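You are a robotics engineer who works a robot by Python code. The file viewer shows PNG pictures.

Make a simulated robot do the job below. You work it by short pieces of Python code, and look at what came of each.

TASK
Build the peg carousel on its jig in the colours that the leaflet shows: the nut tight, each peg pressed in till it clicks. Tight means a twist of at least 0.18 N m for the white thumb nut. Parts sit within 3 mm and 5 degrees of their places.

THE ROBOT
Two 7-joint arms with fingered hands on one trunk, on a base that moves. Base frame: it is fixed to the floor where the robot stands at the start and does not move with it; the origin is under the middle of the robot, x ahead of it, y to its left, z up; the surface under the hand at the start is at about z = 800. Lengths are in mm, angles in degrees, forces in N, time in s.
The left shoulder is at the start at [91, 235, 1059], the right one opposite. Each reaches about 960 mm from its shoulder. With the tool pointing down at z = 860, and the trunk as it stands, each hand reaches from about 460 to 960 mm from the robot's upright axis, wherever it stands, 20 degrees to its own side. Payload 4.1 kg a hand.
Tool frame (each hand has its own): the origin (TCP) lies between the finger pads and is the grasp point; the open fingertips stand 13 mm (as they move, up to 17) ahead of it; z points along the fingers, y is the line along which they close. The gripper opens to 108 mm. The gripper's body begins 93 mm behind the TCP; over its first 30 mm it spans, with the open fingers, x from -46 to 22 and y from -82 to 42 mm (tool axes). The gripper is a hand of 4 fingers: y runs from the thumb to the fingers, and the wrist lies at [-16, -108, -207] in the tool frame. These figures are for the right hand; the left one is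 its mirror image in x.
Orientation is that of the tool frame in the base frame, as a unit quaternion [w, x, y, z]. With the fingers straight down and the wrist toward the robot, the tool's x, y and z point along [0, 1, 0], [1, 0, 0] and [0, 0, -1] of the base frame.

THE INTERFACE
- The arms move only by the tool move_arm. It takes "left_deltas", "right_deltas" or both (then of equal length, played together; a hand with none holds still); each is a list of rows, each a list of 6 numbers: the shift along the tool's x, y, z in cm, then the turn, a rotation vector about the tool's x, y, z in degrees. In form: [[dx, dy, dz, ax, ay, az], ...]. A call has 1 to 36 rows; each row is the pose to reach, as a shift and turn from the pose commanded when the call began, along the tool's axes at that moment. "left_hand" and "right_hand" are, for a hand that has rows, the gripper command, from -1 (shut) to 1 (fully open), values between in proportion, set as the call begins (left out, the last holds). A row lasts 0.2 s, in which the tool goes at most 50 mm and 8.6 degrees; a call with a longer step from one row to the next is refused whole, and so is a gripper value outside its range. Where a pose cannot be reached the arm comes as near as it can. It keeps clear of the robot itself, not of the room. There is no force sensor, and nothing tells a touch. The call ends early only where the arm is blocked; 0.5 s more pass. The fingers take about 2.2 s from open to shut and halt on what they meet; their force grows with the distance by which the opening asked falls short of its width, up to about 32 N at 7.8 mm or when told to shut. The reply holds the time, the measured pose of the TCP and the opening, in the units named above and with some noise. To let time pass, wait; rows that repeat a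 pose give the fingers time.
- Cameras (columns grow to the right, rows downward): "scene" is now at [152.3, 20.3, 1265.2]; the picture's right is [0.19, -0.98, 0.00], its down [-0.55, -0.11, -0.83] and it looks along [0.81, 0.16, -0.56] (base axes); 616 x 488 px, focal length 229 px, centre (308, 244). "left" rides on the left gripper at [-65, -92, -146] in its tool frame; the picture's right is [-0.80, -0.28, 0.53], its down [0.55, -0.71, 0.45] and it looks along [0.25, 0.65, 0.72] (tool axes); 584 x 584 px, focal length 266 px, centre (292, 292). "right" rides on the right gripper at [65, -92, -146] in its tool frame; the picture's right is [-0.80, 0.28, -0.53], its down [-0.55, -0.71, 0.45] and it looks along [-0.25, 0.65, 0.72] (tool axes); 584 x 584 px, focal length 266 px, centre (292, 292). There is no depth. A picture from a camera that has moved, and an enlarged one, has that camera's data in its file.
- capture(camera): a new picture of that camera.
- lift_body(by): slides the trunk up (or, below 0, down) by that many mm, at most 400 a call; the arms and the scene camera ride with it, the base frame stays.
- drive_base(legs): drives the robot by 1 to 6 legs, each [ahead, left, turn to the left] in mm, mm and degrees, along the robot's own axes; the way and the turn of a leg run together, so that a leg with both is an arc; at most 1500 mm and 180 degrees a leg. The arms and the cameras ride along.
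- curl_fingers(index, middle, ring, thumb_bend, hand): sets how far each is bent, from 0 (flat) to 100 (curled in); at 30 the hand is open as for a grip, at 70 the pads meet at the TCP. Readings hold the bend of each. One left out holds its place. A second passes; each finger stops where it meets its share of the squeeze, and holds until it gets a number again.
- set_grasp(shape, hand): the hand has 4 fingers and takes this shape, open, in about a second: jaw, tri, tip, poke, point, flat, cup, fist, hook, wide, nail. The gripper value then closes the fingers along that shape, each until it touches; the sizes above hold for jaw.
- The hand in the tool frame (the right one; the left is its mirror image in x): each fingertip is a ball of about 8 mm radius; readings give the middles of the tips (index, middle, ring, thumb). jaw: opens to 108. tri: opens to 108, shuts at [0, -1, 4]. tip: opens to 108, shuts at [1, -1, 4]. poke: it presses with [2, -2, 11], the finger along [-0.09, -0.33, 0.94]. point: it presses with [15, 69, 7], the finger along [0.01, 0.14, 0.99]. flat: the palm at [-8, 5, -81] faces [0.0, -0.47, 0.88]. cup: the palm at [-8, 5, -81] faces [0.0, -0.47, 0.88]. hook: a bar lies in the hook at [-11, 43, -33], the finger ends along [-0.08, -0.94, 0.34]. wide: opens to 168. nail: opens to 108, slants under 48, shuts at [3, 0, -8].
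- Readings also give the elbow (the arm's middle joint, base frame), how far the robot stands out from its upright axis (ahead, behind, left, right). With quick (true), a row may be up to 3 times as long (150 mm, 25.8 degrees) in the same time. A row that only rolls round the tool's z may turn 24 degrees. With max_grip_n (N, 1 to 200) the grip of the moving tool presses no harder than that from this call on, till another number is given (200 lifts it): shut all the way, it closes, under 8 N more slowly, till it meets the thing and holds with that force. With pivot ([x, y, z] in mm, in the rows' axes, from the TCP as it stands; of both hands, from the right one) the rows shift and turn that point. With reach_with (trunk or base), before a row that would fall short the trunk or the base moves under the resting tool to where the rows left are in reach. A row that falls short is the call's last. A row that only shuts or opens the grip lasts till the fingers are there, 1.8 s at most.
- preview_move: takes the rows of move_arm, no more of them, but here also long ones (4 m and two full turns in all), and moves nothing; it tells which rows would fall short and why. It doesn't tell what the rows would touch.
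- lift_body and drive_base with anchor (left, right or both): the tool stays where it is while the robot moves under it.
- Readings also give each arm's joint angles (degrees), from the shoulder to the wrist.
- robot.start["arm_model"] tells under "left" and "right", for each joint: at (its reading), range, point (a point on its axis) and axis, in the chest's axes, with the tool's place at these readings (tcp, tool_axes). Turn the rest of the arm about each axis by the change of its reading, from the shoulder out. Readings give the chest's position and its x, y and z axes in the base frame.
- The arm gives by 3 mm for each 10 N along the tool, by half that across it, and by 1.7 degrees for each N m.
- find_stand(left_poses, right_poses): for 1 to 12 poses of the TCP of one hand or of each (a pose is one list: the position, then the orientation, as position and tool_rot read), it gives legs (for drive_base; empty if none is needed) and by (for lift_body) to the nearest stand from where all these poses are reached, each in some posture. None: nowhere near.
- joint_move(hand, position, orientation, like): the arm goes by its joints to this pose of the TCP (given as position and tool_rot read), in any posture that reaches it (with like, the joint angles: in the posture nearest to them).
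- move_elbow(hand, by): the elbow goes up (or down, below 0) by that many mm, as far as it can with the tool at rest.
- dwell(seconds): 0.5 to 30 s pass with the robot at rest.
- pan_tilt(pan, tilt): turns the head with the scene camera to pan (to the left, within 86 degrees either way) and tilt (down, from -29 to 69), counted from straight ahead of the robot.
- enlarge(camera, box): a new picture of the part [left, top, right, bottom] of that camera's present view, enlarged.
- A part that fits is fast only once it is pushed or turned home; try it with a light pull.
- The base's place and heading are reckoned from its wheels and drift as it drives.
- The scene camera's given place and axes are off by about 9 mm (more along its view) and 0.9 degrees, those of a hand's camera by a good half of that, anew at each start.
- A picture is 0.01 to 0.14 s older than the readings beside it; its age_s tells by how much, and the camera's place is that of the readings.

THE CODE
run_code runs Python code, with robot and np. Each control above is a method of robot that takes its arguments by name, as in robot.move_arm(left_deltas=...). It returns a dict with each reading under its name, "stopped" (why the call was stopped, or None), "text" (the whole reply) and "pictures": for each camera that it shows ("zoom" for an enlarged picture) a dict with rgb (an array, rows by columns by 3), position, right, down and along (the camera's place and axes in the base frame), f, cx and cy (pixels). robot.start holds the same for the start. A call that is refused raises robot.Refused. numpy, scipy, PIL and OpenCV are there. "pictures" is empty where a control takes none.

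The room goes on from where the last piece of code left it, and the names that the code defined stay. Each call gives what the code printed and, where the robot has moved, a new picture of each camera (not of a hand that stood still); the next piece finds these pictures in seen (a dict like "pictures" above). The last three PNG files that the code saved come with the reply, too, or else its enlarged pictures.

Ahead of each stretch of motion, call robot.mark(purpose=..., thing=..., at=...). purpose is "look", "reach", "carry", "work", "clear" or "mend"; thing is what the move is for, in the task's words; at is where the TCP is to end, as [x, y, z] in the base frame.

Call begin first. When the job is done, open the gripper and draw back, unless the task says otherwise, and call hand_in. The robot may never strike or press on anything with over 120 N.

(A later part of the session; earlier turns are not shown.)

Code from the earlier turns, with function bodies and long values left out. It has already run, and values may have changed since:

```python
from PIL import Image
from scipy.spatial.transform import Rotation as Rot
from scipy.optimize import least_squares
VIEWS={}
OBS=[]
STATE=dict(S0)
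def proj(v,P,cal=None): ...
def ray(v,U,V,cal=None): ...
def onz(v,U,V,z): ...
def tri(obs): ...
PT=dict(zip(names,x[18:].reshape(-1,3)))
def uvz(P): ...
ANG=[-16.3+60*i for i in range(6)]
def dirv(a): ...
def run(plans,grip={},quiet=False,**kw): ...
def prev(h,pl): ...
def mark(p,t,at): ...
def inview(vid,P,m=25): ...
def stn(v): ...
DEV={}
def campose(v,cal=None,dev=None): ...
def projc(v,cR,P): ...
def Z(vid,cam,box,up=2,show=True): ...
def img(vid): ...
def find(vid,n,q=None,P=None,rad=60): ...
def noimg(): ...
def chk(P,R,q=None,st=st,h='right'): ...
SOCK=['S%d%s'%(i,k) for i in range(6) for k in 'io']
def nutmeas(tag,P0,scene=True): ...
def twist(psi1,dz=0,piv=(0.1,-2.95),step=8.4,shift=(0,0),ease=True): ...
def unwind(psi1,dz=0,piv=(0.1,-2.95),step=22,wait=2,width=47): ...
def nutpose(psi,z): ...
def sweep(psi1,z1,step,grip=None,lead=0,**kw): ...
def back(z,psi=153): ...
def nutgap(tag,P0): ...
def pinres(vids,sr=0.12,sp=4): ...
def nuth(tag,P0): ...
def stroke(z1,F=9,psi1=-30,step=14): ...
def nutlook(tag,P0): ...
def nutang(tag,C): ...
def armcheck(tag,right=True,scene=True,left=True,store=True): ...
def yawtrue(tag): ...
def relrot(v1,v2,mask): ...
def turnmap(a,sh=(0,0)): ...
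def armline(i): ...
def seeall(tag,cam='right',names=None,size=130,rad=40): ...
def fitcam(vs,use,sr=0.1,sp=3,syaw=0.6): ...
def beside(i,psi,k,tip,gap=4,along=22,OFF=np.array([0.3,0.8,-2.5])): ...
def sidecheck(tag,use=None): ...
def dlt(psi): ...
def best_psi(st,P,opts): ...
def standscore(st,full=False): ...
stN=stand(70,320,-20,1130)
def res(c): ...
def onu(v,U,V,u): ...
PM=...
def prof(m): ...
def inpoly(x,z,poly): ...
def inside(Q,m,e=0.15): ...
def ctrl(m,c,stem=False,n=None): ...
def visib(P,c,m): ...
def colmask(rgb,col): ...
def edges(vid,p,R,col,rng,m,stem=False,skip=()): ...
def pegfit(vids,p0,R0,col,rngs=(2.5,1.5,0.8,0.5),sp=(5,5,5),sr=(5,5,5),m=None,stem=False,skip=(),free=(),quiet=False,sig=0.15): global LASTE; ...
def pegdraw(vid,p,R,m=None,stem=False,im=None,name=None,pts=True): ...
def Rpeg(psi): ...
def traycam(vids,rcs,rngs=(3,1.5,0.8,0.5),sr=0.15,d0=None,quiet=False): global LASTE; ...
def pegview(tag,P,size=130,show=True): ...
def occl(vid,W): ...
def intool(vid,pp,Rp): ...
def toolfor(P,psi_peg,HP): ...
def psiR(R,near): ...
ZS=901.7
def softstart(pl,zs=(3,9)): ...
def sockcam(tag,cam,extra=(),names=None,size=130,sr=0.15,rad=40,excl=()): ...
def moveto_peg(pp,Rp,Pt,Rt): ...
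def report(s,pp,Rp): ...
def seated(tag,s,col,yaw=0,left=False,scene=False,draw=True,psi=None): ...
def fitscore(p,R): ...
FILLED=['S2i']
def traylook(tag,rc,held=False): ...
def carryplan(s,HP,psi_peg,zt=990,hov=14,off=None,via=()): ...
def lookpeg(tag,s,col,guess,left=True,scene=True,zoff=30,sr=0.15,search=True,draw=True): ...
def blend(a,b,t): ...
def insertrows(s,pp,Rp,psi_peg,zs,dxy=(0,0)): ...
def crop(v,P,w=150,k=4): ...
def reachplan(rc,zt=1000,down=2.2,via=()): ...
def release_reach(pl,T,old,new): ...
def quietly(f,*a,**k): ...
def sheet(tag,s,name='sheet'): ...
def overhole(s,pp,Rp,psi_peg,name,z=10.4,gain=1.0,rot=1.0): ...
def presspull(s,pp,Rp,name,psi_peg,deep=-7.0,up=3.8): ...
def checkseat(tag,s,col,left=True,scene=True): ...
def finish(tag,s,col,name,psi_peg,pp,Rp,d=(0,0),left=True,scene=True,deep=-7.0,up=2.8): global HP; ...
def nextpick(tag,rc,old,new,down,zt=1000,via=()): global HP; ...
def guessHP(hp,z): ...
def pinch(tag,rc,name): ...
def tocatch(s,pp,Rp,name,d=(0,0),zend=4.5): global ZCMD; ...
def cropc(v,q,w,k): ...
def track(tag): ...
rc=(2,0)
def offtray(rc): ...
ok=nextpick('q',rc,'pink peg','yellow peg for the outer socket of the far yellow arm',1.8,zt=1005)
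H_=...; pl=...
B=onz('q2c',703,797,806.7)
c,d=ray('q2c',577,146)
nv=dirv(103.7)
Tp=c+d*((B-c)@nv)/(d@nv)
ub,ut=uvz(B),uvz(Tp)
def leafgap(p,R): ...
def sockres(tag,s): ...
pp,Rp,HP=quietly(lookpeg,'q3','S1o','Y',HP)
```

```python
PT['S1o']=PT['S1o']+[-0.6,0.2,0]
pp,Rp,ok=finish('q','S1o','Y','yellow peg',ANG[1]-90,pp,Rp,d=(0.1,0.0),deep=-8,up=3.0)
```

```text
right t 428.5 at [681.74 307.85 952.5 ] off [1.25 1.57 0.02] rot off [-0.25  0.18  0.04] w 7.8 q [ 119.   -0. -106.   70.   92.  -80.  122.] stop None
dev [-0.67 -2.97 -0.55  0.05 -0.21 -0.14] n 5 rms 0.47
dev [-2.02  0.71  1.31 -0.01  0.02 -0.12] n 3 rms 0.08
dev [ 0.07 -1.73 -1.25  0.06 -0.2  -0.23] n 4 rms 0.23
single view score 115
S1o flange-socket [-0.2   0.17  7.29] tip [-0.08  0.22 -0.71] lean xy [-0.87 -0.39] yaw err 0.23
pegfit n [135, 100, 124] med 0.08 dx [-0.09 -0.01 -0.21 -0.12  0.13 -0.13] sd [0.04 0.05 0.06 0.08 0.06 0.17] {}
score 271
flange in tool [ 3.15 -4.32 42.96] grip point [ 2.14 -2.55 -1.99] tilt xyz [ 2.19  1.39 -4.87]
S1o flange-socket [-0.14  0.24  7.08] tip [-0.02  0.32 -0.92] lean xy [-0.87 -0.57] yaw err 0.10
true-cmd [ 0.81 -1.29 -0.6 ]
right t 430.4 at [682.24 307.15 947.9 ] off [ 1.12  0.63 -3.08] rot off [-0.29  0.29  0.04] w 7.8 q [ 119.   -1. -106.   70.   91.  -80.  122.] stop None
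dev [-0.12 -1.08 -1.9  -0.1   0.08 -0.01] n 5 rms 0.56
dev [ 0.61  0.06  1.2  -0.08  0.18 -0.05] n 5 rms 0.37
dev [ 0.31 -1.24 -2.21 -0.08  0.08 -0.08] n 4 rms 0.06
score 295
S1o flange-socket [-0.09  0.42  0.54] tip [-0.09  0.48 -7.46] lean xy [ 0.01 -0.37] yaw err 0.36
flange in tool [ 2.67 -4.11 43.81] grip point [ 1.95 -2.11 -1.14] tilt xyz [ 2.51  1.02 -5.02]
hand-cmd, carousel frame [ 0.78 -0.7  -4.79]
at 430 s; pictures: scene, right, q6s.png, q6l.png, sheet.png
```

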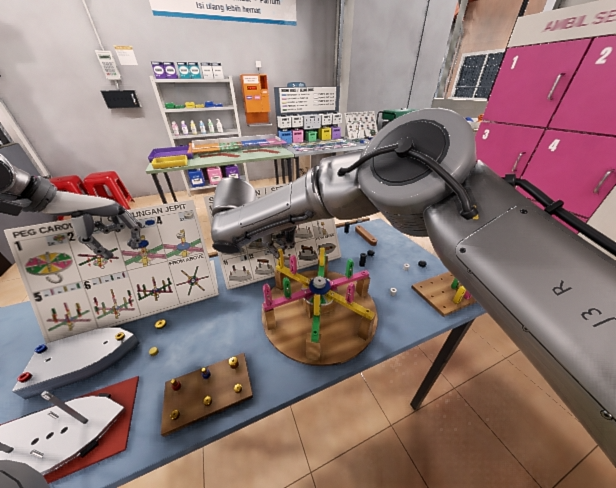

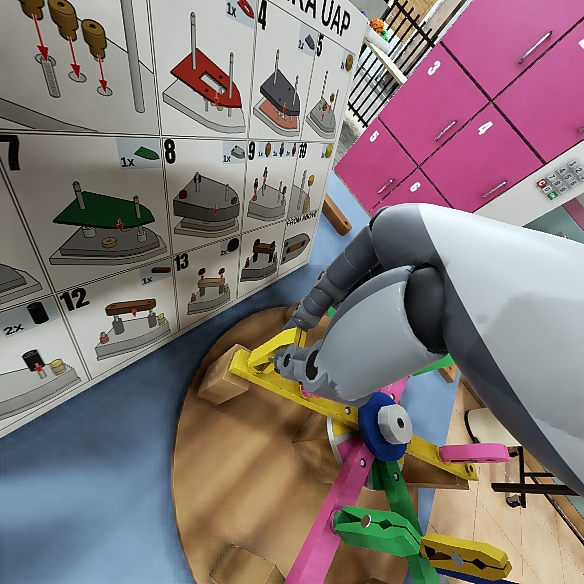

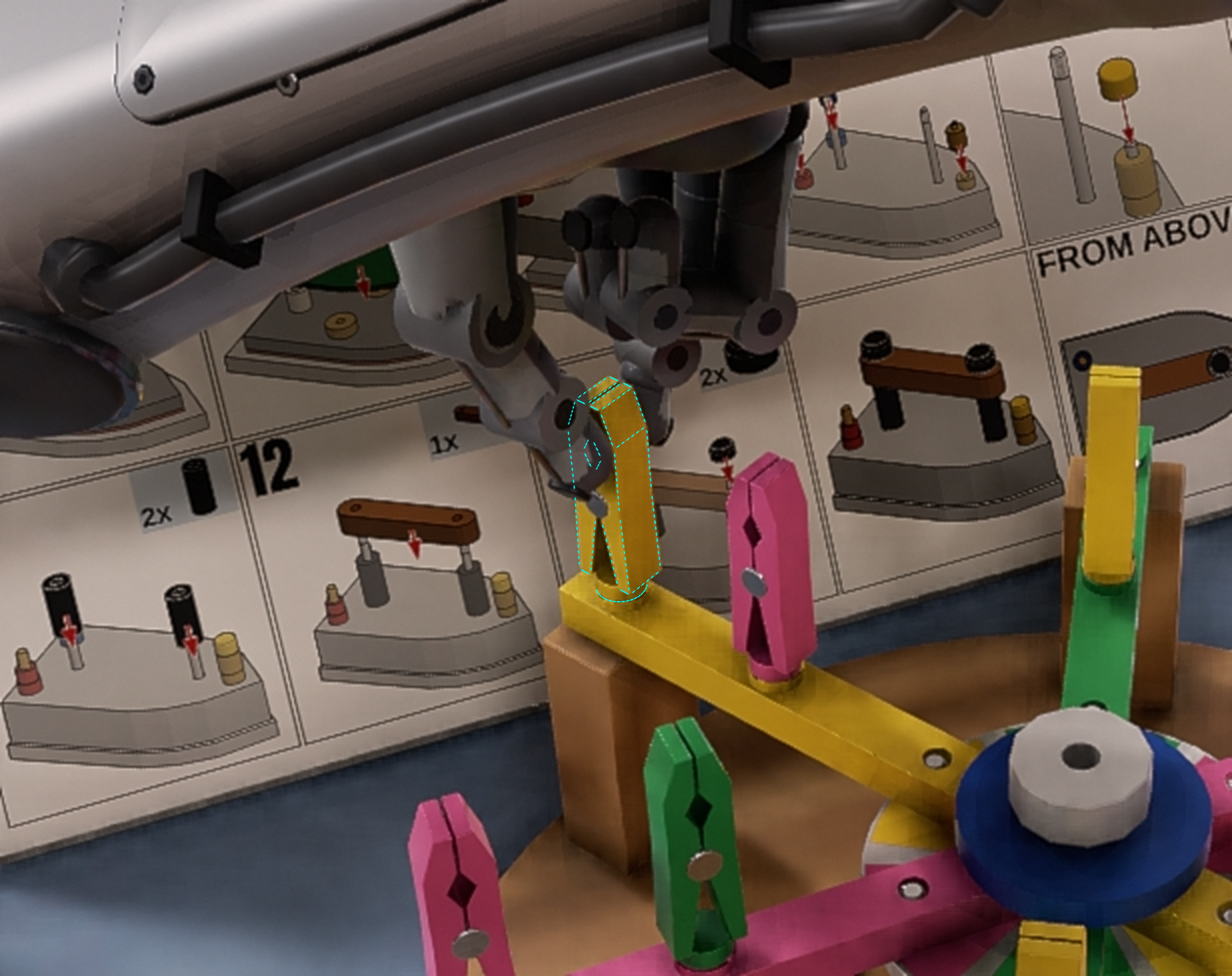

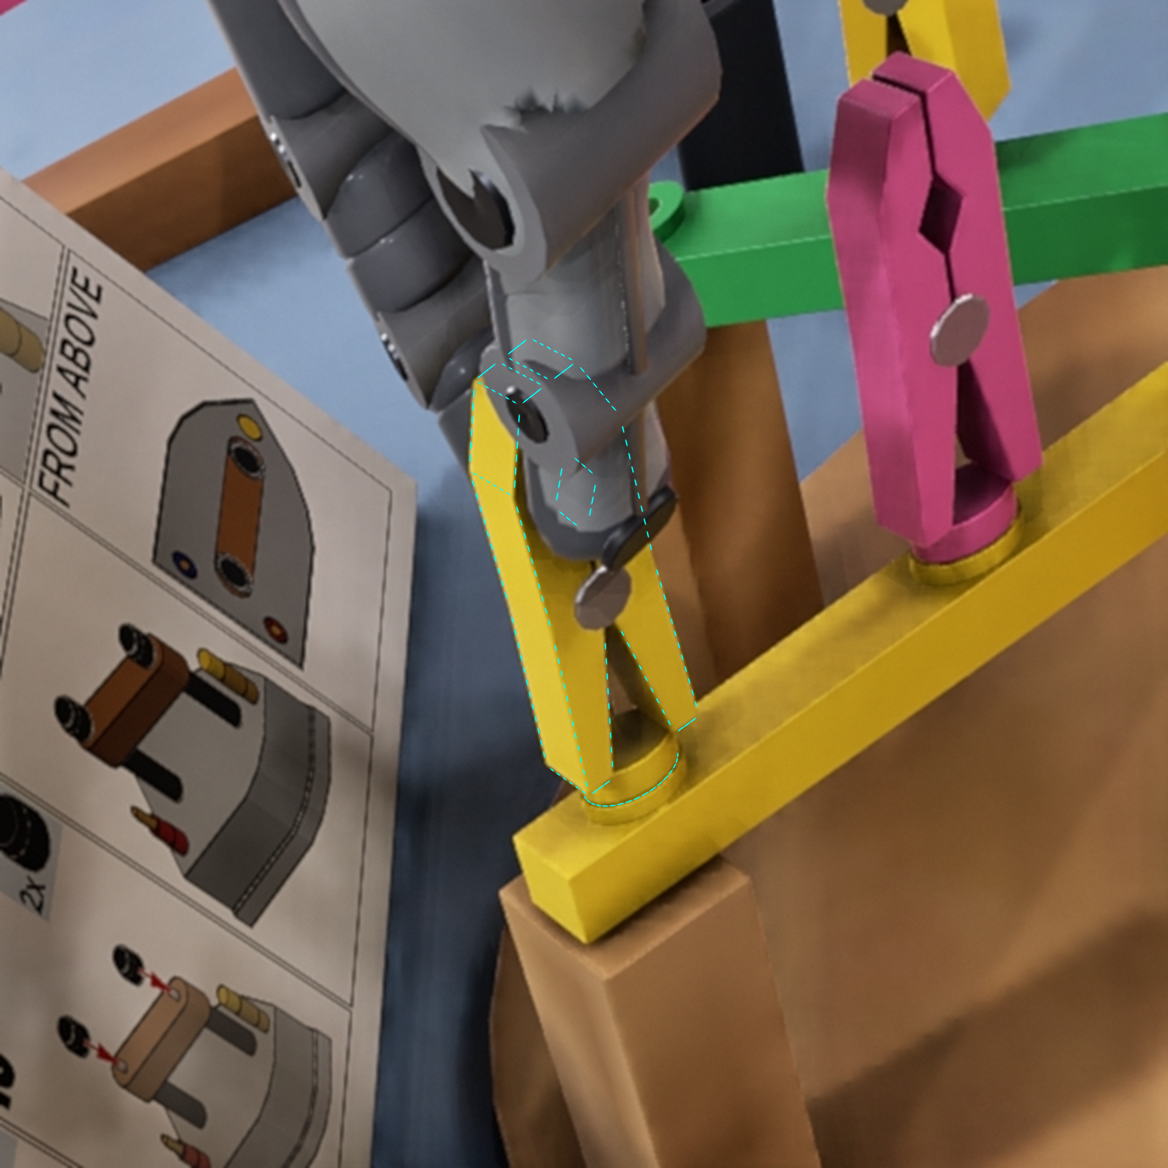

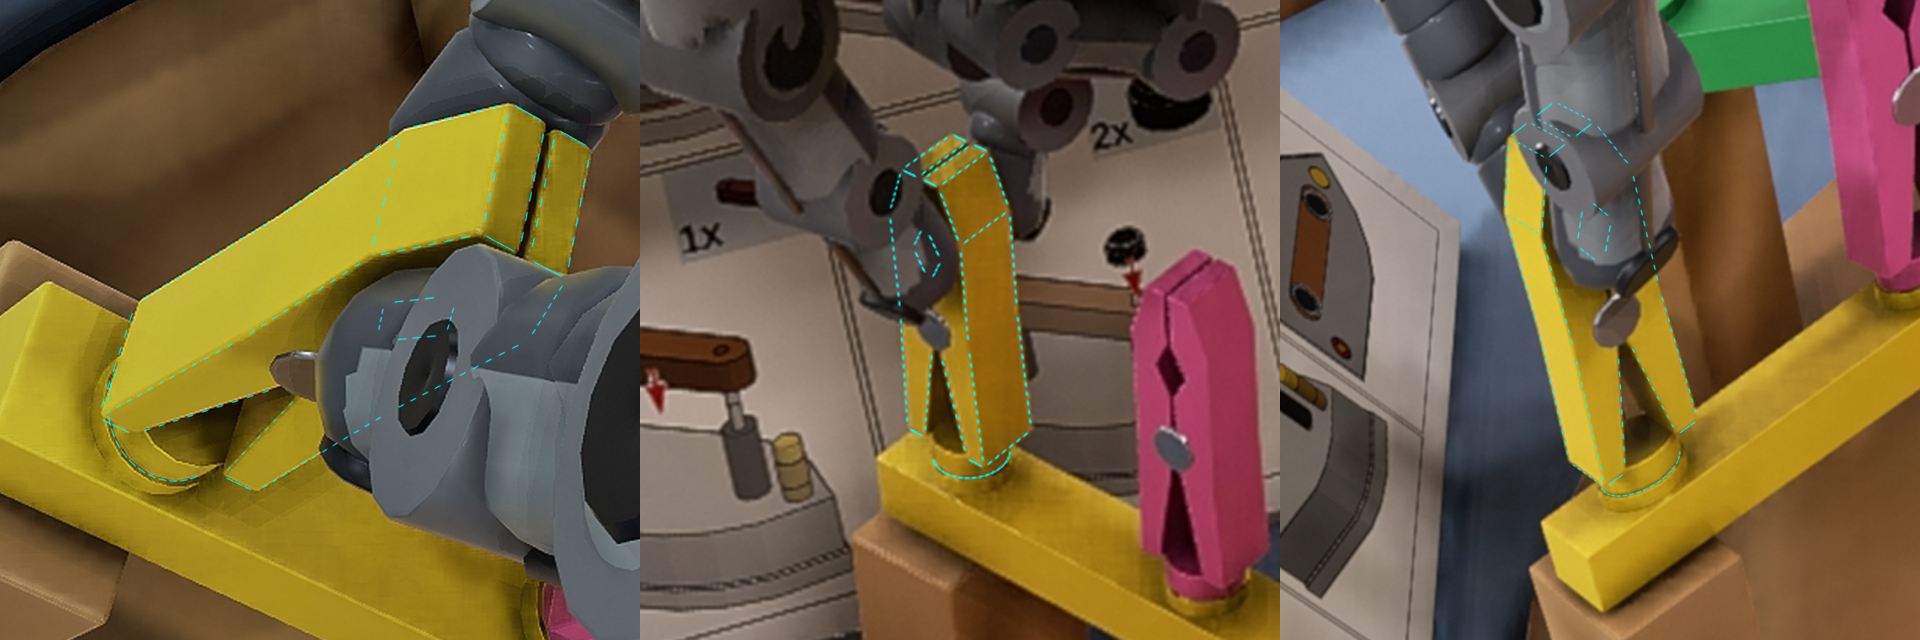

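```python
def gapview(tag,s,refs=(('i10a',(375,745)),('i10l',(622,800)))):
    ims=[]
    for k,w in(('a',200),('l',160),('s',100)):
        v=tag+k
        if v in VIEWS and inview(v,PT[s]):
            q=np.clip(proj(v,PT[s]+[0,0,2]),w//2,np.array(img(v).shape[1::-1])-w//2); ims.append(cropc(v,q,w,480/w))
    for v,q in refs[:4-len(ims)]: ims.append(cropc(v,q,200 if v[-1]=='a' else 160,2.4 if v[-1]=='a' else 3))
    Image.fromarray(np.hstack(ims)).save('gap.png')
noimg(); gapview('q6','S1o')
```

```text
at 430 s; pictures: none.png, gap.png
```

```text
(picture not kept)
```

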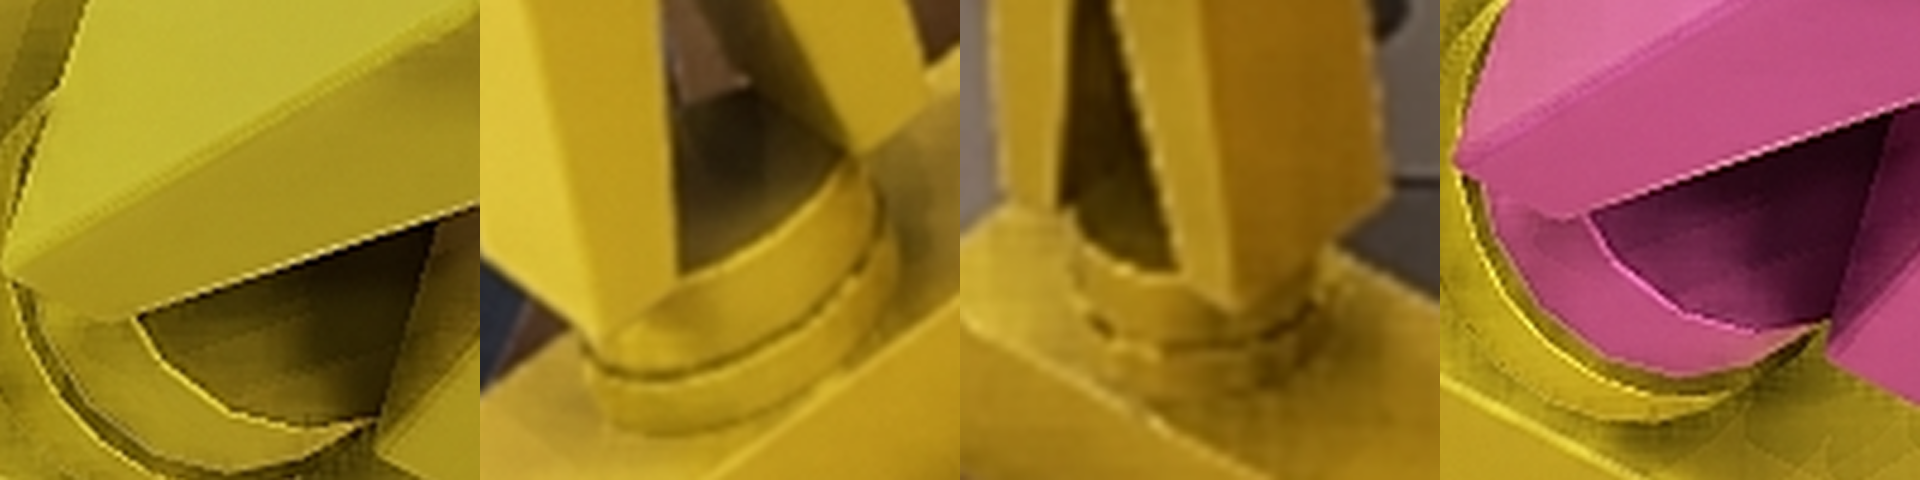

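```python
FILLED.append('S1o'); rc=(1,2)
ok=nextpick('r',rc,'yellow peg','green peg for the outer socket of the near green arm',1.6,zt=1005)
track('r2S')
if ok:
    pl,H_=carryplan('S3o',HP,ANG[3]-90,zt=1030,hov=12.5,off=(-1.3,2.3,-2.8)); print(np.array([p for p,R in pl[0]]).round(0).T); prev('right',pl)
    chk(H_,pl[0][-1][1],q=np.array(STATE['right_joint angles']),st=stN)
noimg()
```

```text
26 every row is in reach
right t 436.8 at [ 585.17 -216.83  863.3 ] off [-1.99  0.6  -2.9 ] rot off [-0.02  0.16 -0.34] w 20.1 q [  96.   66. -114.   93.  102.  -22.    8.] stop None
[[0.8, 17.3, 4.9], [-10.7, -5.1, -51.7], [-27.4, -7.5, -59.1], [-0.9, -19.0, 2.6]]
traycam dev [-0.72  0.28  0.19 -0.   -0.1  -0.09] n [124, 166, 171, 143] med 0.08
true-cmd [-2.51  0.7  -2.51]
score 109 peg moved [ 0.14 -0.03 -0.04]
flange in tool [-0.57 -1.29 43.53] grip point [-0.6  -1.29 -1.47] tilt xyz [ 0.01  0.03 -0.11]
right t 437.9 at [ 586.27 -217.44  866.  ] off [-0.89 -0.   -0.2 ] rot off [-0.02  0.16 -0.27] w 9.3 q [  95.   66. -114.   93.  102.  -22.    7.] stop None
[[3.1, 9.1, 3.8], [-10.8, -3.3, -53.5], [-27.1, -8.2, -63.7], [-0.2, -13.4, 3.0]] [69.0, 95.0, 97.0, 66.0]
traycam dev [-1.44  0.65 -1.87 -0.03 -0.2  -0.1 ] n [166, 172, 151] med 0.07
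true-cmd [-1.91  0.37 -1.69]
score 92 peg moved [-0.2   0.34 -0.1 ]
flange in tool [ 0.38 -2.11 44.41] grip point [ 0.68 -1.67 -0.59] tilt xyz [ 0.57 -0.36 -5.5 ]
[ 0.75 -2.87 43.88]
dev [-1.52 -1.33  0.72  0.   -0.04  0.12] n 7 rms 0.33
turned -0.12 ANG0 -15.97
[[ 587.  587.  587.  587.  587.  587.  583.  572.  560.  548.  537.  525.  513.  502.  490.  478.  467.  455.  450.  449.  449.  449.]
 [-217. -217. -217. -217. -217. -217. -203. -166. -126.  -87.  -48.   -8.   31.   70.  110.  149.  188.  227.  246.  248.  248.  248.]
 [ 869.  875.  885.  909.  943.  983. 1020. 1031. 1031. 1031. 1032. 1032. 1033. 1033. 1034. 1034. 1034. 1029. 1004.  980.  966.  961.]]
22 rows; every row is in reach
right fingertips at the last pose, as now bent (base frame): [[445.0, 261.0, 955.0], [452.0, 242.0, 1013.0], [466.0, 232.0, 1022.0], [440.0, 239.0, 956.0]]
err 0.0 marg 15 [ 98.  45. -90. 129.  79. -35.  23.] elbow [ 437. -365.  115.]
at 438 s; pictures: scene, right, r1a.png, r2a.png, none.png
```

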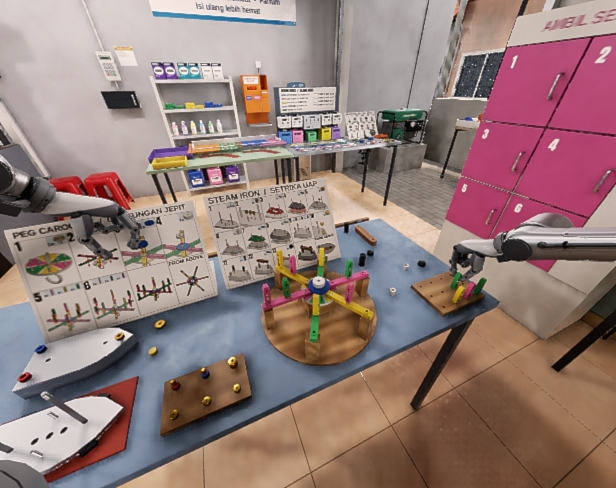

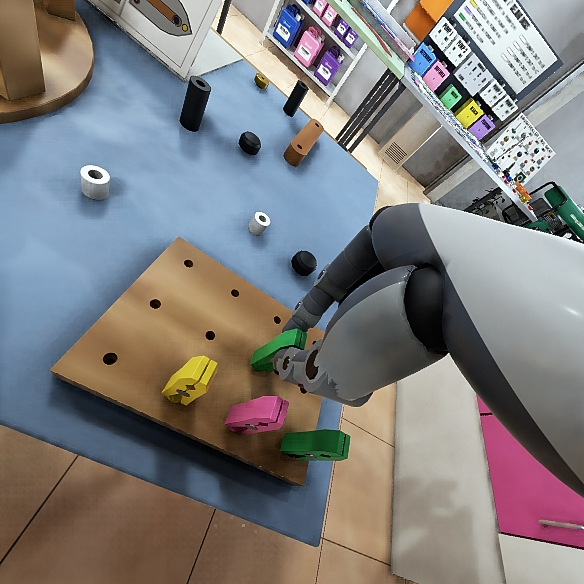

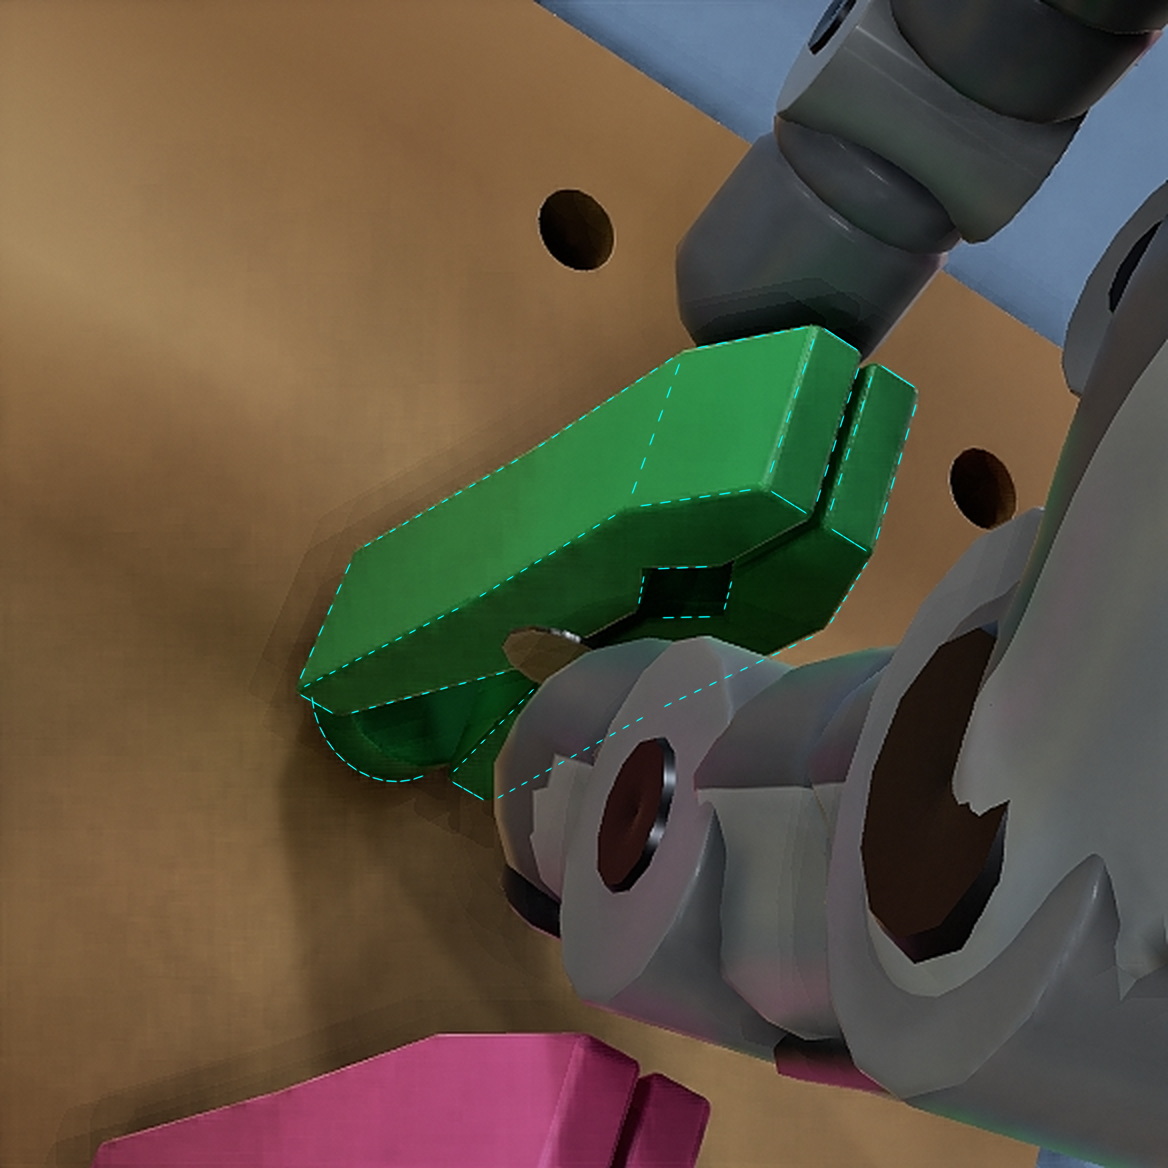

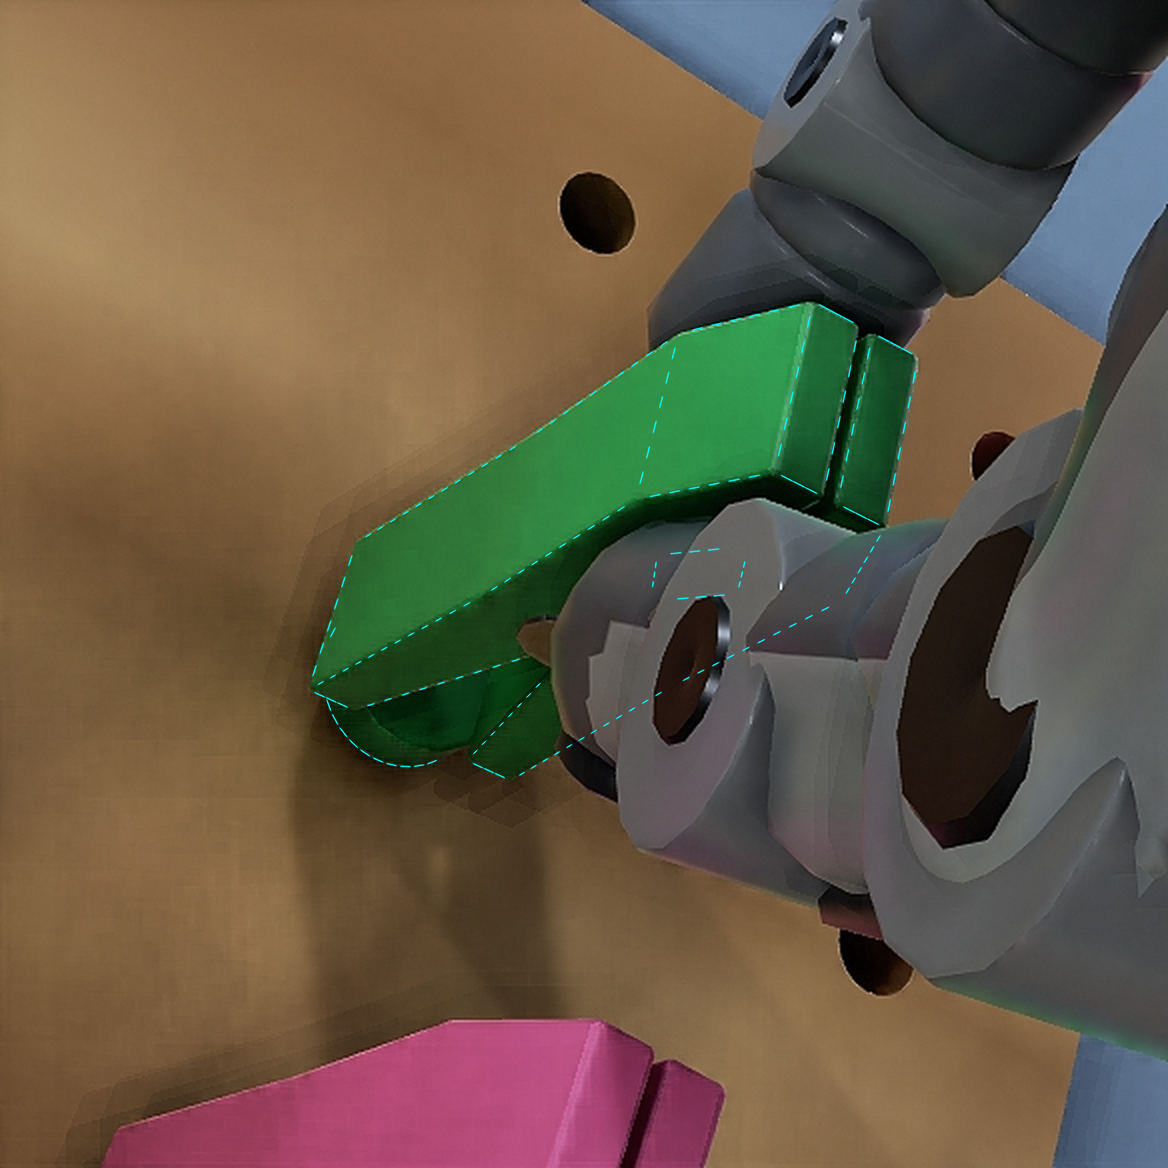

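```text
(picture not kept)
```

```python
mark('carry','green peg to the outer socket of a green arm',H_)
run({'right':pl})
print(STATE['right_fingertips'])
pp,Rp,HP=quietly(lookpeg,'r3','S3o','G',HP,left=False); sockres('r3','S3o'); sheet('r3','S3o')
```

```text
right t 442.8 at [450.91 249.87 959.4 ] off [ 1.97  1.98 -1.53] rot off [-0.03  0.37 -0.11] w 7.7 q [ 118.   45. -110.  131.   81.  -16.   29.] stop None
[[1.8, 8.4, 4.2], [-10.1, -3.1, -63.7], [-27.6, -5.2, -71.4], [0.6, -11.8, 2.8]]
dev [-2.65  1.52 -0.05 -0.04 -0.04 -0.12] n 4 rms 0.15
dev [ 0.82 -0.36  0.77 -0.01 -0.02  0.01] n 1 rms 0.01
single view score 107
S3o flange-socket [ 0.82  0.63 13.51] tip [0.79 0.62 5.51] lean xy [0.16 0.07] yaw err -1.93
pegfit n [122, 153] med 0.05 dx [-0.23 -0.29  0.53  0.13 -0.07  0.07] sd [0.06 0.07 0.12 0.08 0.06 0.27] {}
score 243
flange in tool [ 0.68 -3.26 43.56] grip point [ 0.78 -1.86 -1.41] tilt xyz [ 1.79 -0.05 -4.68]
S3o flange-socket [ 0.51  0.42 14.05] tip [0.51 0.43 6.05] lean xy [ 0.06 -0.04] yaw err -1.87
true-cmd [-0.44  3.18 -1.57]
r3a socket [ 0.33 -0.08] 3.49 0.007
r3s socket [ 0.15 -0.29] 3.38 0.011
triangulated [ 0.09 -0.22  0.29]
at 443 s; pictures: scene, right, r3s.png, r3a.png, sheet.png
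```

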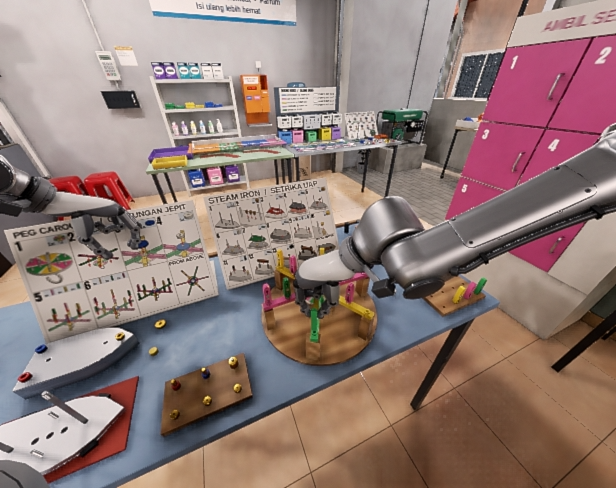

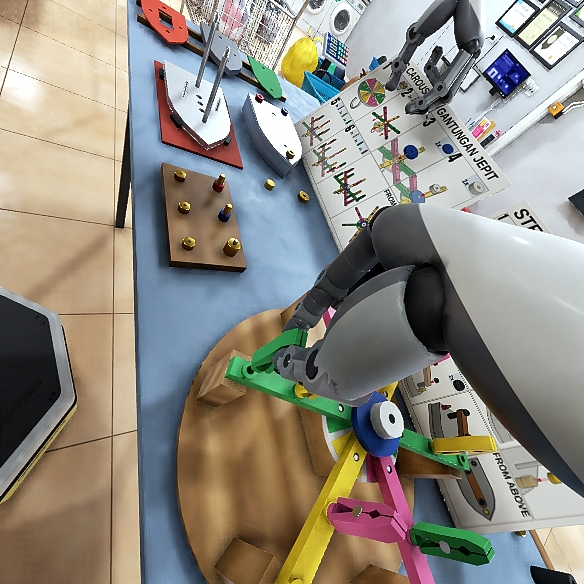

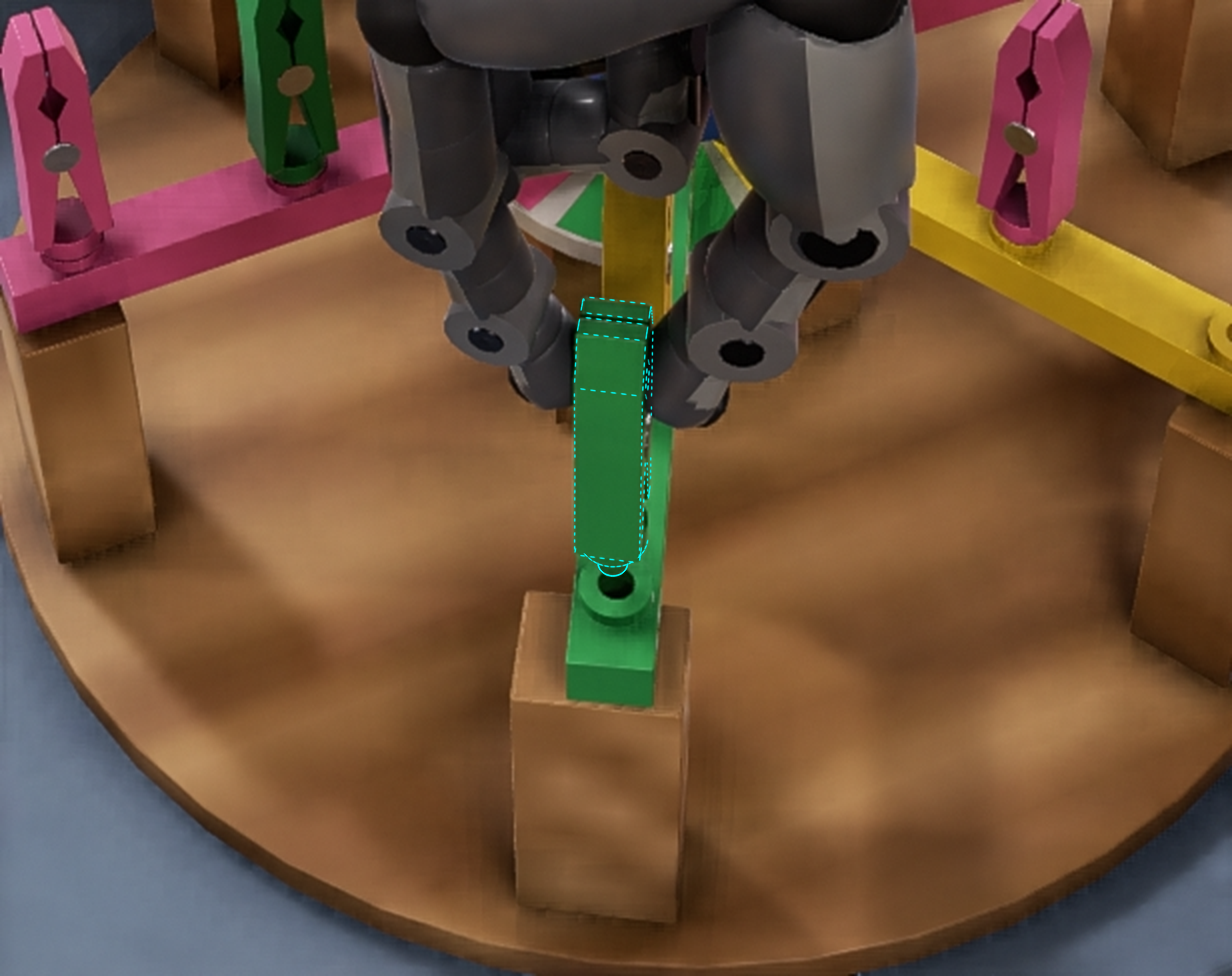

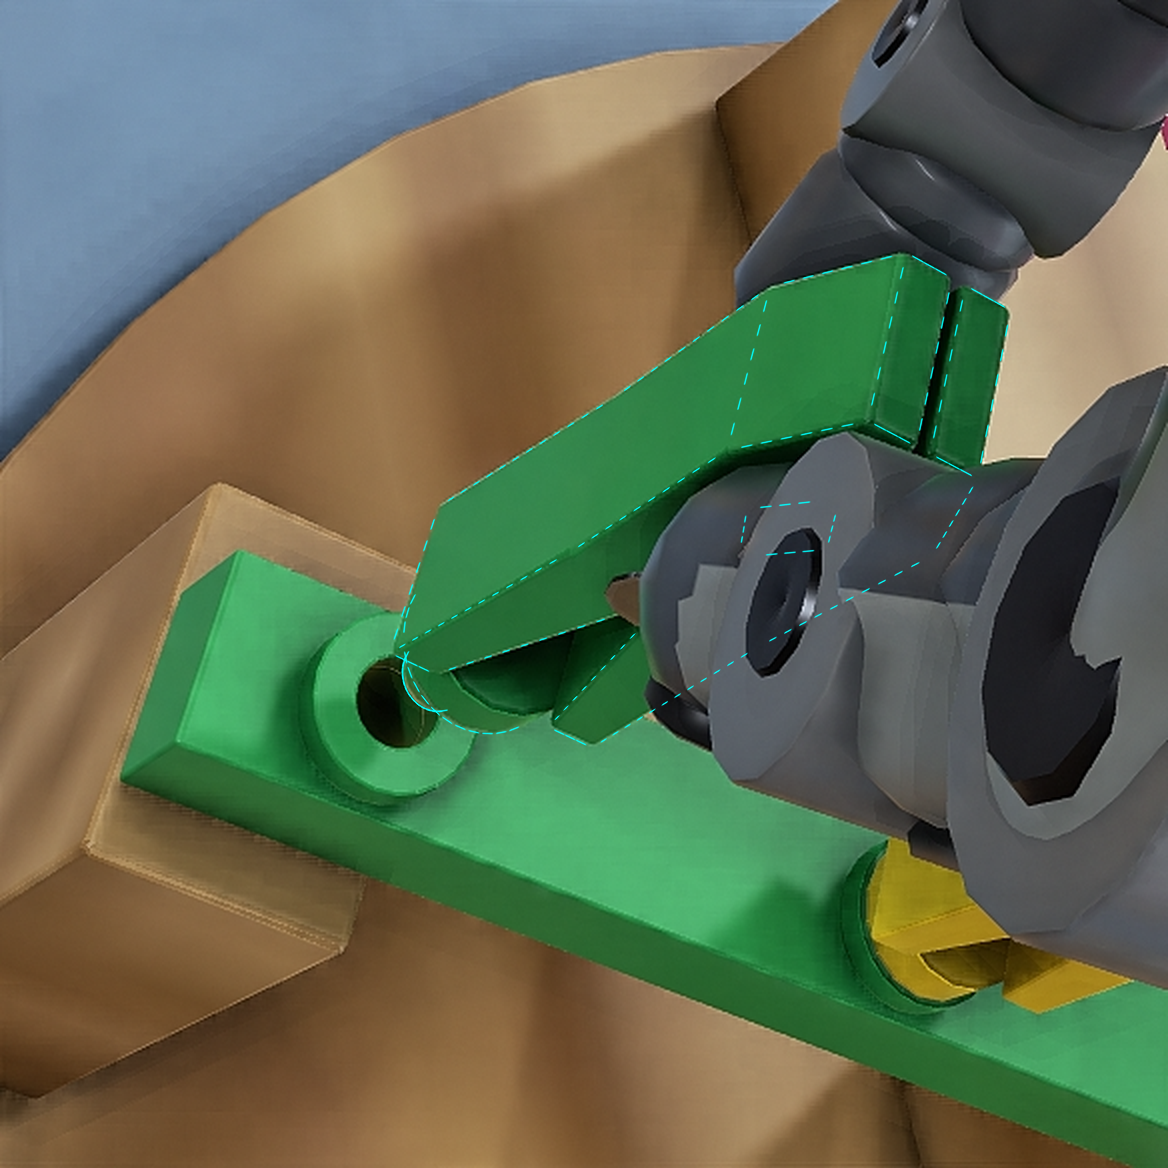

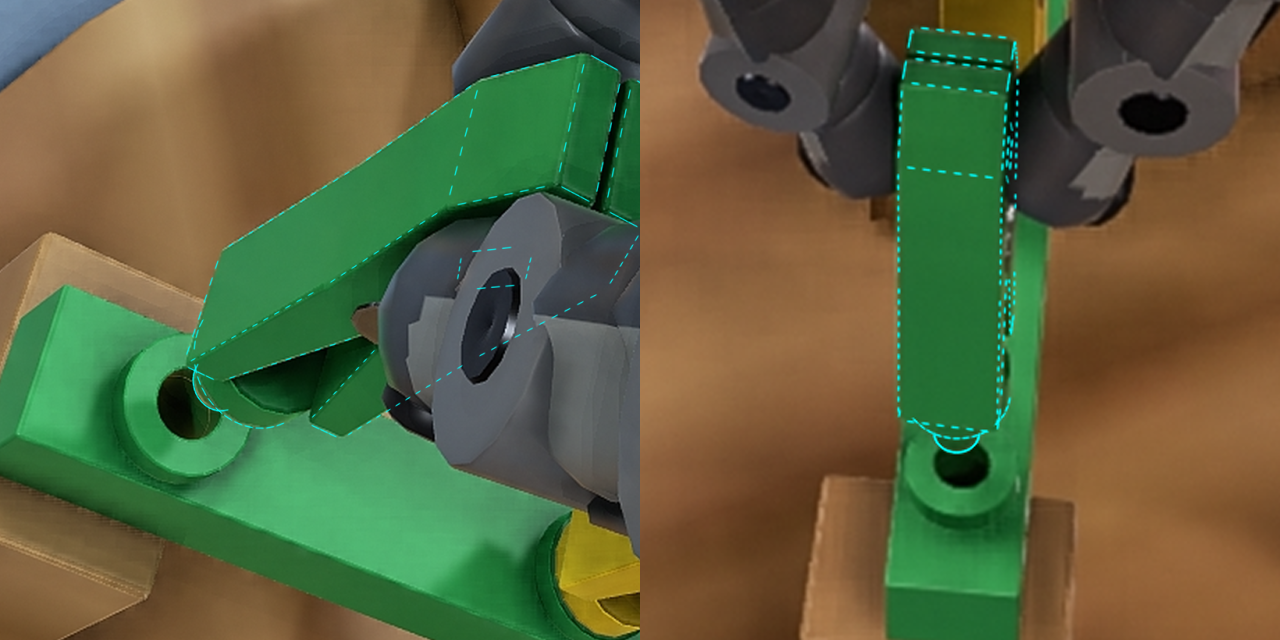

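```python
PEGC={'S0i':'Y','S3i':'Y','S1i':'P','S4i':'P','S2i':'G','S5i':'G','S0o':'G','S3o':'G','S1o':'Y','S4o':'Y','S2o':'P','S5o':'P'}
SEAT={'S2i':((0,0,.39),(1.59,.4),1.0),'S1i':((-.1,.4,.3),(.3,-.6),.6),'S3i':((.1,-.2,.1),(-.4,.4),-.3),'S0i':((.08,0,.23),(.74,0),-.4),'S4i':((-.13,.17,.19),(-.3,-.4),-.7),'S5i':((-.3,.15,.4),(.7,-.46),-.4),'S2o':((-.04,-.6,.28),(-.4,.7),-.8),'S1o':((-.1,.4,.54),(0,-.37),.4)}
def pegpose(s):
    o,l,y=SEAT[s]; return PT[s]+o,Rot.from_rotvec(np.radians([-l[1],l[0],0])).as_matrix()@Rpeg(ANG[int(s[1])]-90+y)
def keepseat(s,pp,Rp):
    a=np.degrees(np.arctan2(Rp[1,0],Rp[0,0])); SEAT[s]=(tuple(pp-PT[s]),tuple(np.degrees(Rp[:2,2])),(a-ANG[int(s[1])]+90)%180-90)
def sockcam(tag,cam,extra=(),names=None,size=130,sr=0.15,rad=40,excl=()):
    names=[n for n in SOCK+['p%do'%i for i in range(6)] if n not in FILLED]
    vs,out=seeall(tag,cam,names=names,size=size,rad=rad); use=[n for n in out if n not in excl or n=='S0o' and excl[0]!='S0o']
    v0=VIEWS[tag]; key=stn(v0); O=[o for o in OBS if o[0] in vs and o[1] in use]; H,Wd=v0['rgb'].shape[:2]; pv=[]
    for s in FILLED:
        if s not in SEAT: continue
        P,R=pegpose(s); c,Rc=campose(v0)
        if (P-c)@Rc[:,2]<30: continue
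        q=proj(tag,np.array([P,P+R[:,2]*60])); m=q.mean(0)
        if not(q.min()>-15 and q[:,0].max()<Wd+15 and q[:,1].max()<H+15): continue
        w=max(100,np.abs(q[1]-q[0]).max()+50); h=w*H/Wd; x0=np.clip(m[0]-w/2,0,Wd-w); y0=np.clip(m[1]-h/2,0,H-h)
        Z(tag+'~'+s,cam,[x0,y0,x0+w,y0+h],show=False); pv.append(s)
    x=np.zeros(6); E=[]
    for rng in (None,2.5,1.3,0.7,0.6):
        if rng is None and not O: continue
        if rng:
            DEV[key]=x.copy(); E=[]
            for s in pv:
                P,R=pegpose(s); e=edges(tag+'~'+s,P,R,PEGC[s],rng*(1.3 if cam=='scene' else 1),PM)
                if len(e['i'])>45: e['W']=P+e['P'][e['i']]@R.T; e['s']=s; E.append(e)
        if not O and not E: raise ValueError
        def res(d):
            cR=campose(v0,None,{key:d}); o=[]
            for e in E:
                r=((projc(VIEWS[e['vid']],cR,e['W'])-e['q'])*e['n']).sum(1)/e['sc']/0.25; k=max(1,(rng or 1)*1.5); o.append(np.sign(r)*k*np.sqrt(np.log1p((r/k)**2))*0.25)
            for v,n,U,V in O:
                r=(projc(VIEWS[v],cR,PT[n])-[U,V])*np.linalg.norm(PT[n]-cR[0])/VIEWS[v]['f']/0.12; o.append(np.sign(r)*2*np.sqrt(np.log1p((r/2)**2)) if rng else r)
            return np.r_[np.concatenate(o),d[:3]/(4 if sr<0.5 else 8),d[3:5]/sr,d[5]/0.6]
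        x=least_squares(res,x).x
    DEV[key]=x; print('dev',x.round(2),'points',len(O),'pegs',[e['s'] for e in E])
    return vs or [tag],out
pp,Rp,HP=quietly(lookpeg,'r4','S3o','G',HP,left=False,search=False,draw=False); sockres('r4','S3o'); noimg()
```

```text
dev [-2.87  1.66  0.33 -0.08 -0.02 -0.13] points 5 pegs ['S0i', 'S4i', 'S5i']
dev [-0.78 -1.48  0.59  0.09 -0.15  0.1 ] points 1 pegs ['S2i', 'S1i', 'S3i', 'S0i', 'S4i', 'S2o', 'S1o']
single view score 105
S3o flange-socket [ 0.37  0.53 14.19] tip [0.36 0.53 6.19] lean xy [ 0.07 -0.01] yaw err -1.94
pegfit n [122, 147] med 0.07 dx [-0.16 -0.19  0.33  0.06 -0.03  0.13] sd [0.06 0.07 0.13 0.08 0.06 0.28] {}
score 220
flange in tool [ 0.74 -3.32 43.4 ] grip point [ 0.85 -1.98 -1.58] tilt xyz [ 1.71 -0.08 -4.73]
S3o flange-socket [ 0.16  0.4  14.52] tip [0.16 0.41 6.52] lean xy [ 0.02 -0.06] yaw err -1.81
true-cmd [-0.7   3.22 -1.26]
r4a socket [0.18 0.01] 3.49 0.007
r4s socket [ 0.03 -0.28] 3.4 0.011
triangulated [-0.14 -0.18  0.46]
at 443 s; pictures: none.png
```

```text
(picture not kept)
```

```python
PT['S3o']=PT['S3o']+[-0.1,-0.2,0]
pp,Rp,ok=finish('r','S3o','G','green peg',ANG[3]-90,pp,Rp,d=(-0.1,0.15),left=False,deep=-7.5,up=3.8)
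if ok: gapview('r6','S3o')
```

```text
right t 444.3 at [450.02 252.07 950.9 ] off [ 1.38  4.57 -0.01] rot off [-0.22  0.03 -0.29] w 8.6 q [ 117.   44. -110.  130.   81.  -15.   26.] stop None
dev [-1.45 -1.42 -0.14  0.02  0.14 -0.  ] points 5 pegs ['S0i', 'S4i', 'S5i']
dev [ 0.06 -1.33  1.2   0.05 -0.05  0.12] points 1 pegs ['S2i', 'S1i', 'S3i', 'S0i', 'S4i', 'S2o', 'S1o']
single view score 110
S3o flange-socket [ 0.18 -0.03  5.76] tip [ 0.05 -0.04 -2.24] lean xy [0.92 0.12] yaw err -3.55
pegfit n [128, 147] med 0.07 dx [-0.12 -0.19  0.38  0.14 -0.1   0.08] sd [0.06 0.07 0.12 0.08 0.07 0.31] {}
score 217
flange in tool [ 1.02 -3.68 42.63] grip point [ 0.46 -2.08 -2.33] tilt xyz [ 2.04  0.74 -1.31]
S3o flange-socket [ 0.01 -0.17  6.14] tip [-0.1  -0.17 -1.86] lean xy [0.78 0.03] yaw err -3.47
true-cmd [-0.42  3.2  -0.37]
right t 446.2 at [448.02 250.97 949.2 ] off [-0.12  3.4  -1.01] rot off [-0.08  0.29 -0.27] w 7.8 q [ 117.   44. -108.  129.   93.  -15.   14.] stop None
dev [-4.23  0.48 -4.71 -0.02 -0.72 -0.26] points 5 pegs ['S1i', 'S0i', 'S4i', 'S5i']
dev [-7.12 -2.74 -6.5   0.2  -0.75  0.  ] points 1 pegs ['S2i', 'S1i', 'S3i', 'S0i', 'S4i', 'S2o', 'S1o']
score 216
S3o flange-socket [-0.4  -0.44  0.58] tip [-0.23 -0.54 -7.42] lean xy [-1.25  0.72] yaw err -1.07
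flange in tool [-0.4  -3.82 43.26] grip point [ 0.28 -1.98 -1.7 ] tilt xyz [ 2.35 -0.87 -0.49]
hand-cmd, carousel frame [-2.22  3.42 -4.59]
at 446 s; pictures: scene, right, r6s.png, sheet.png, gap.png
```

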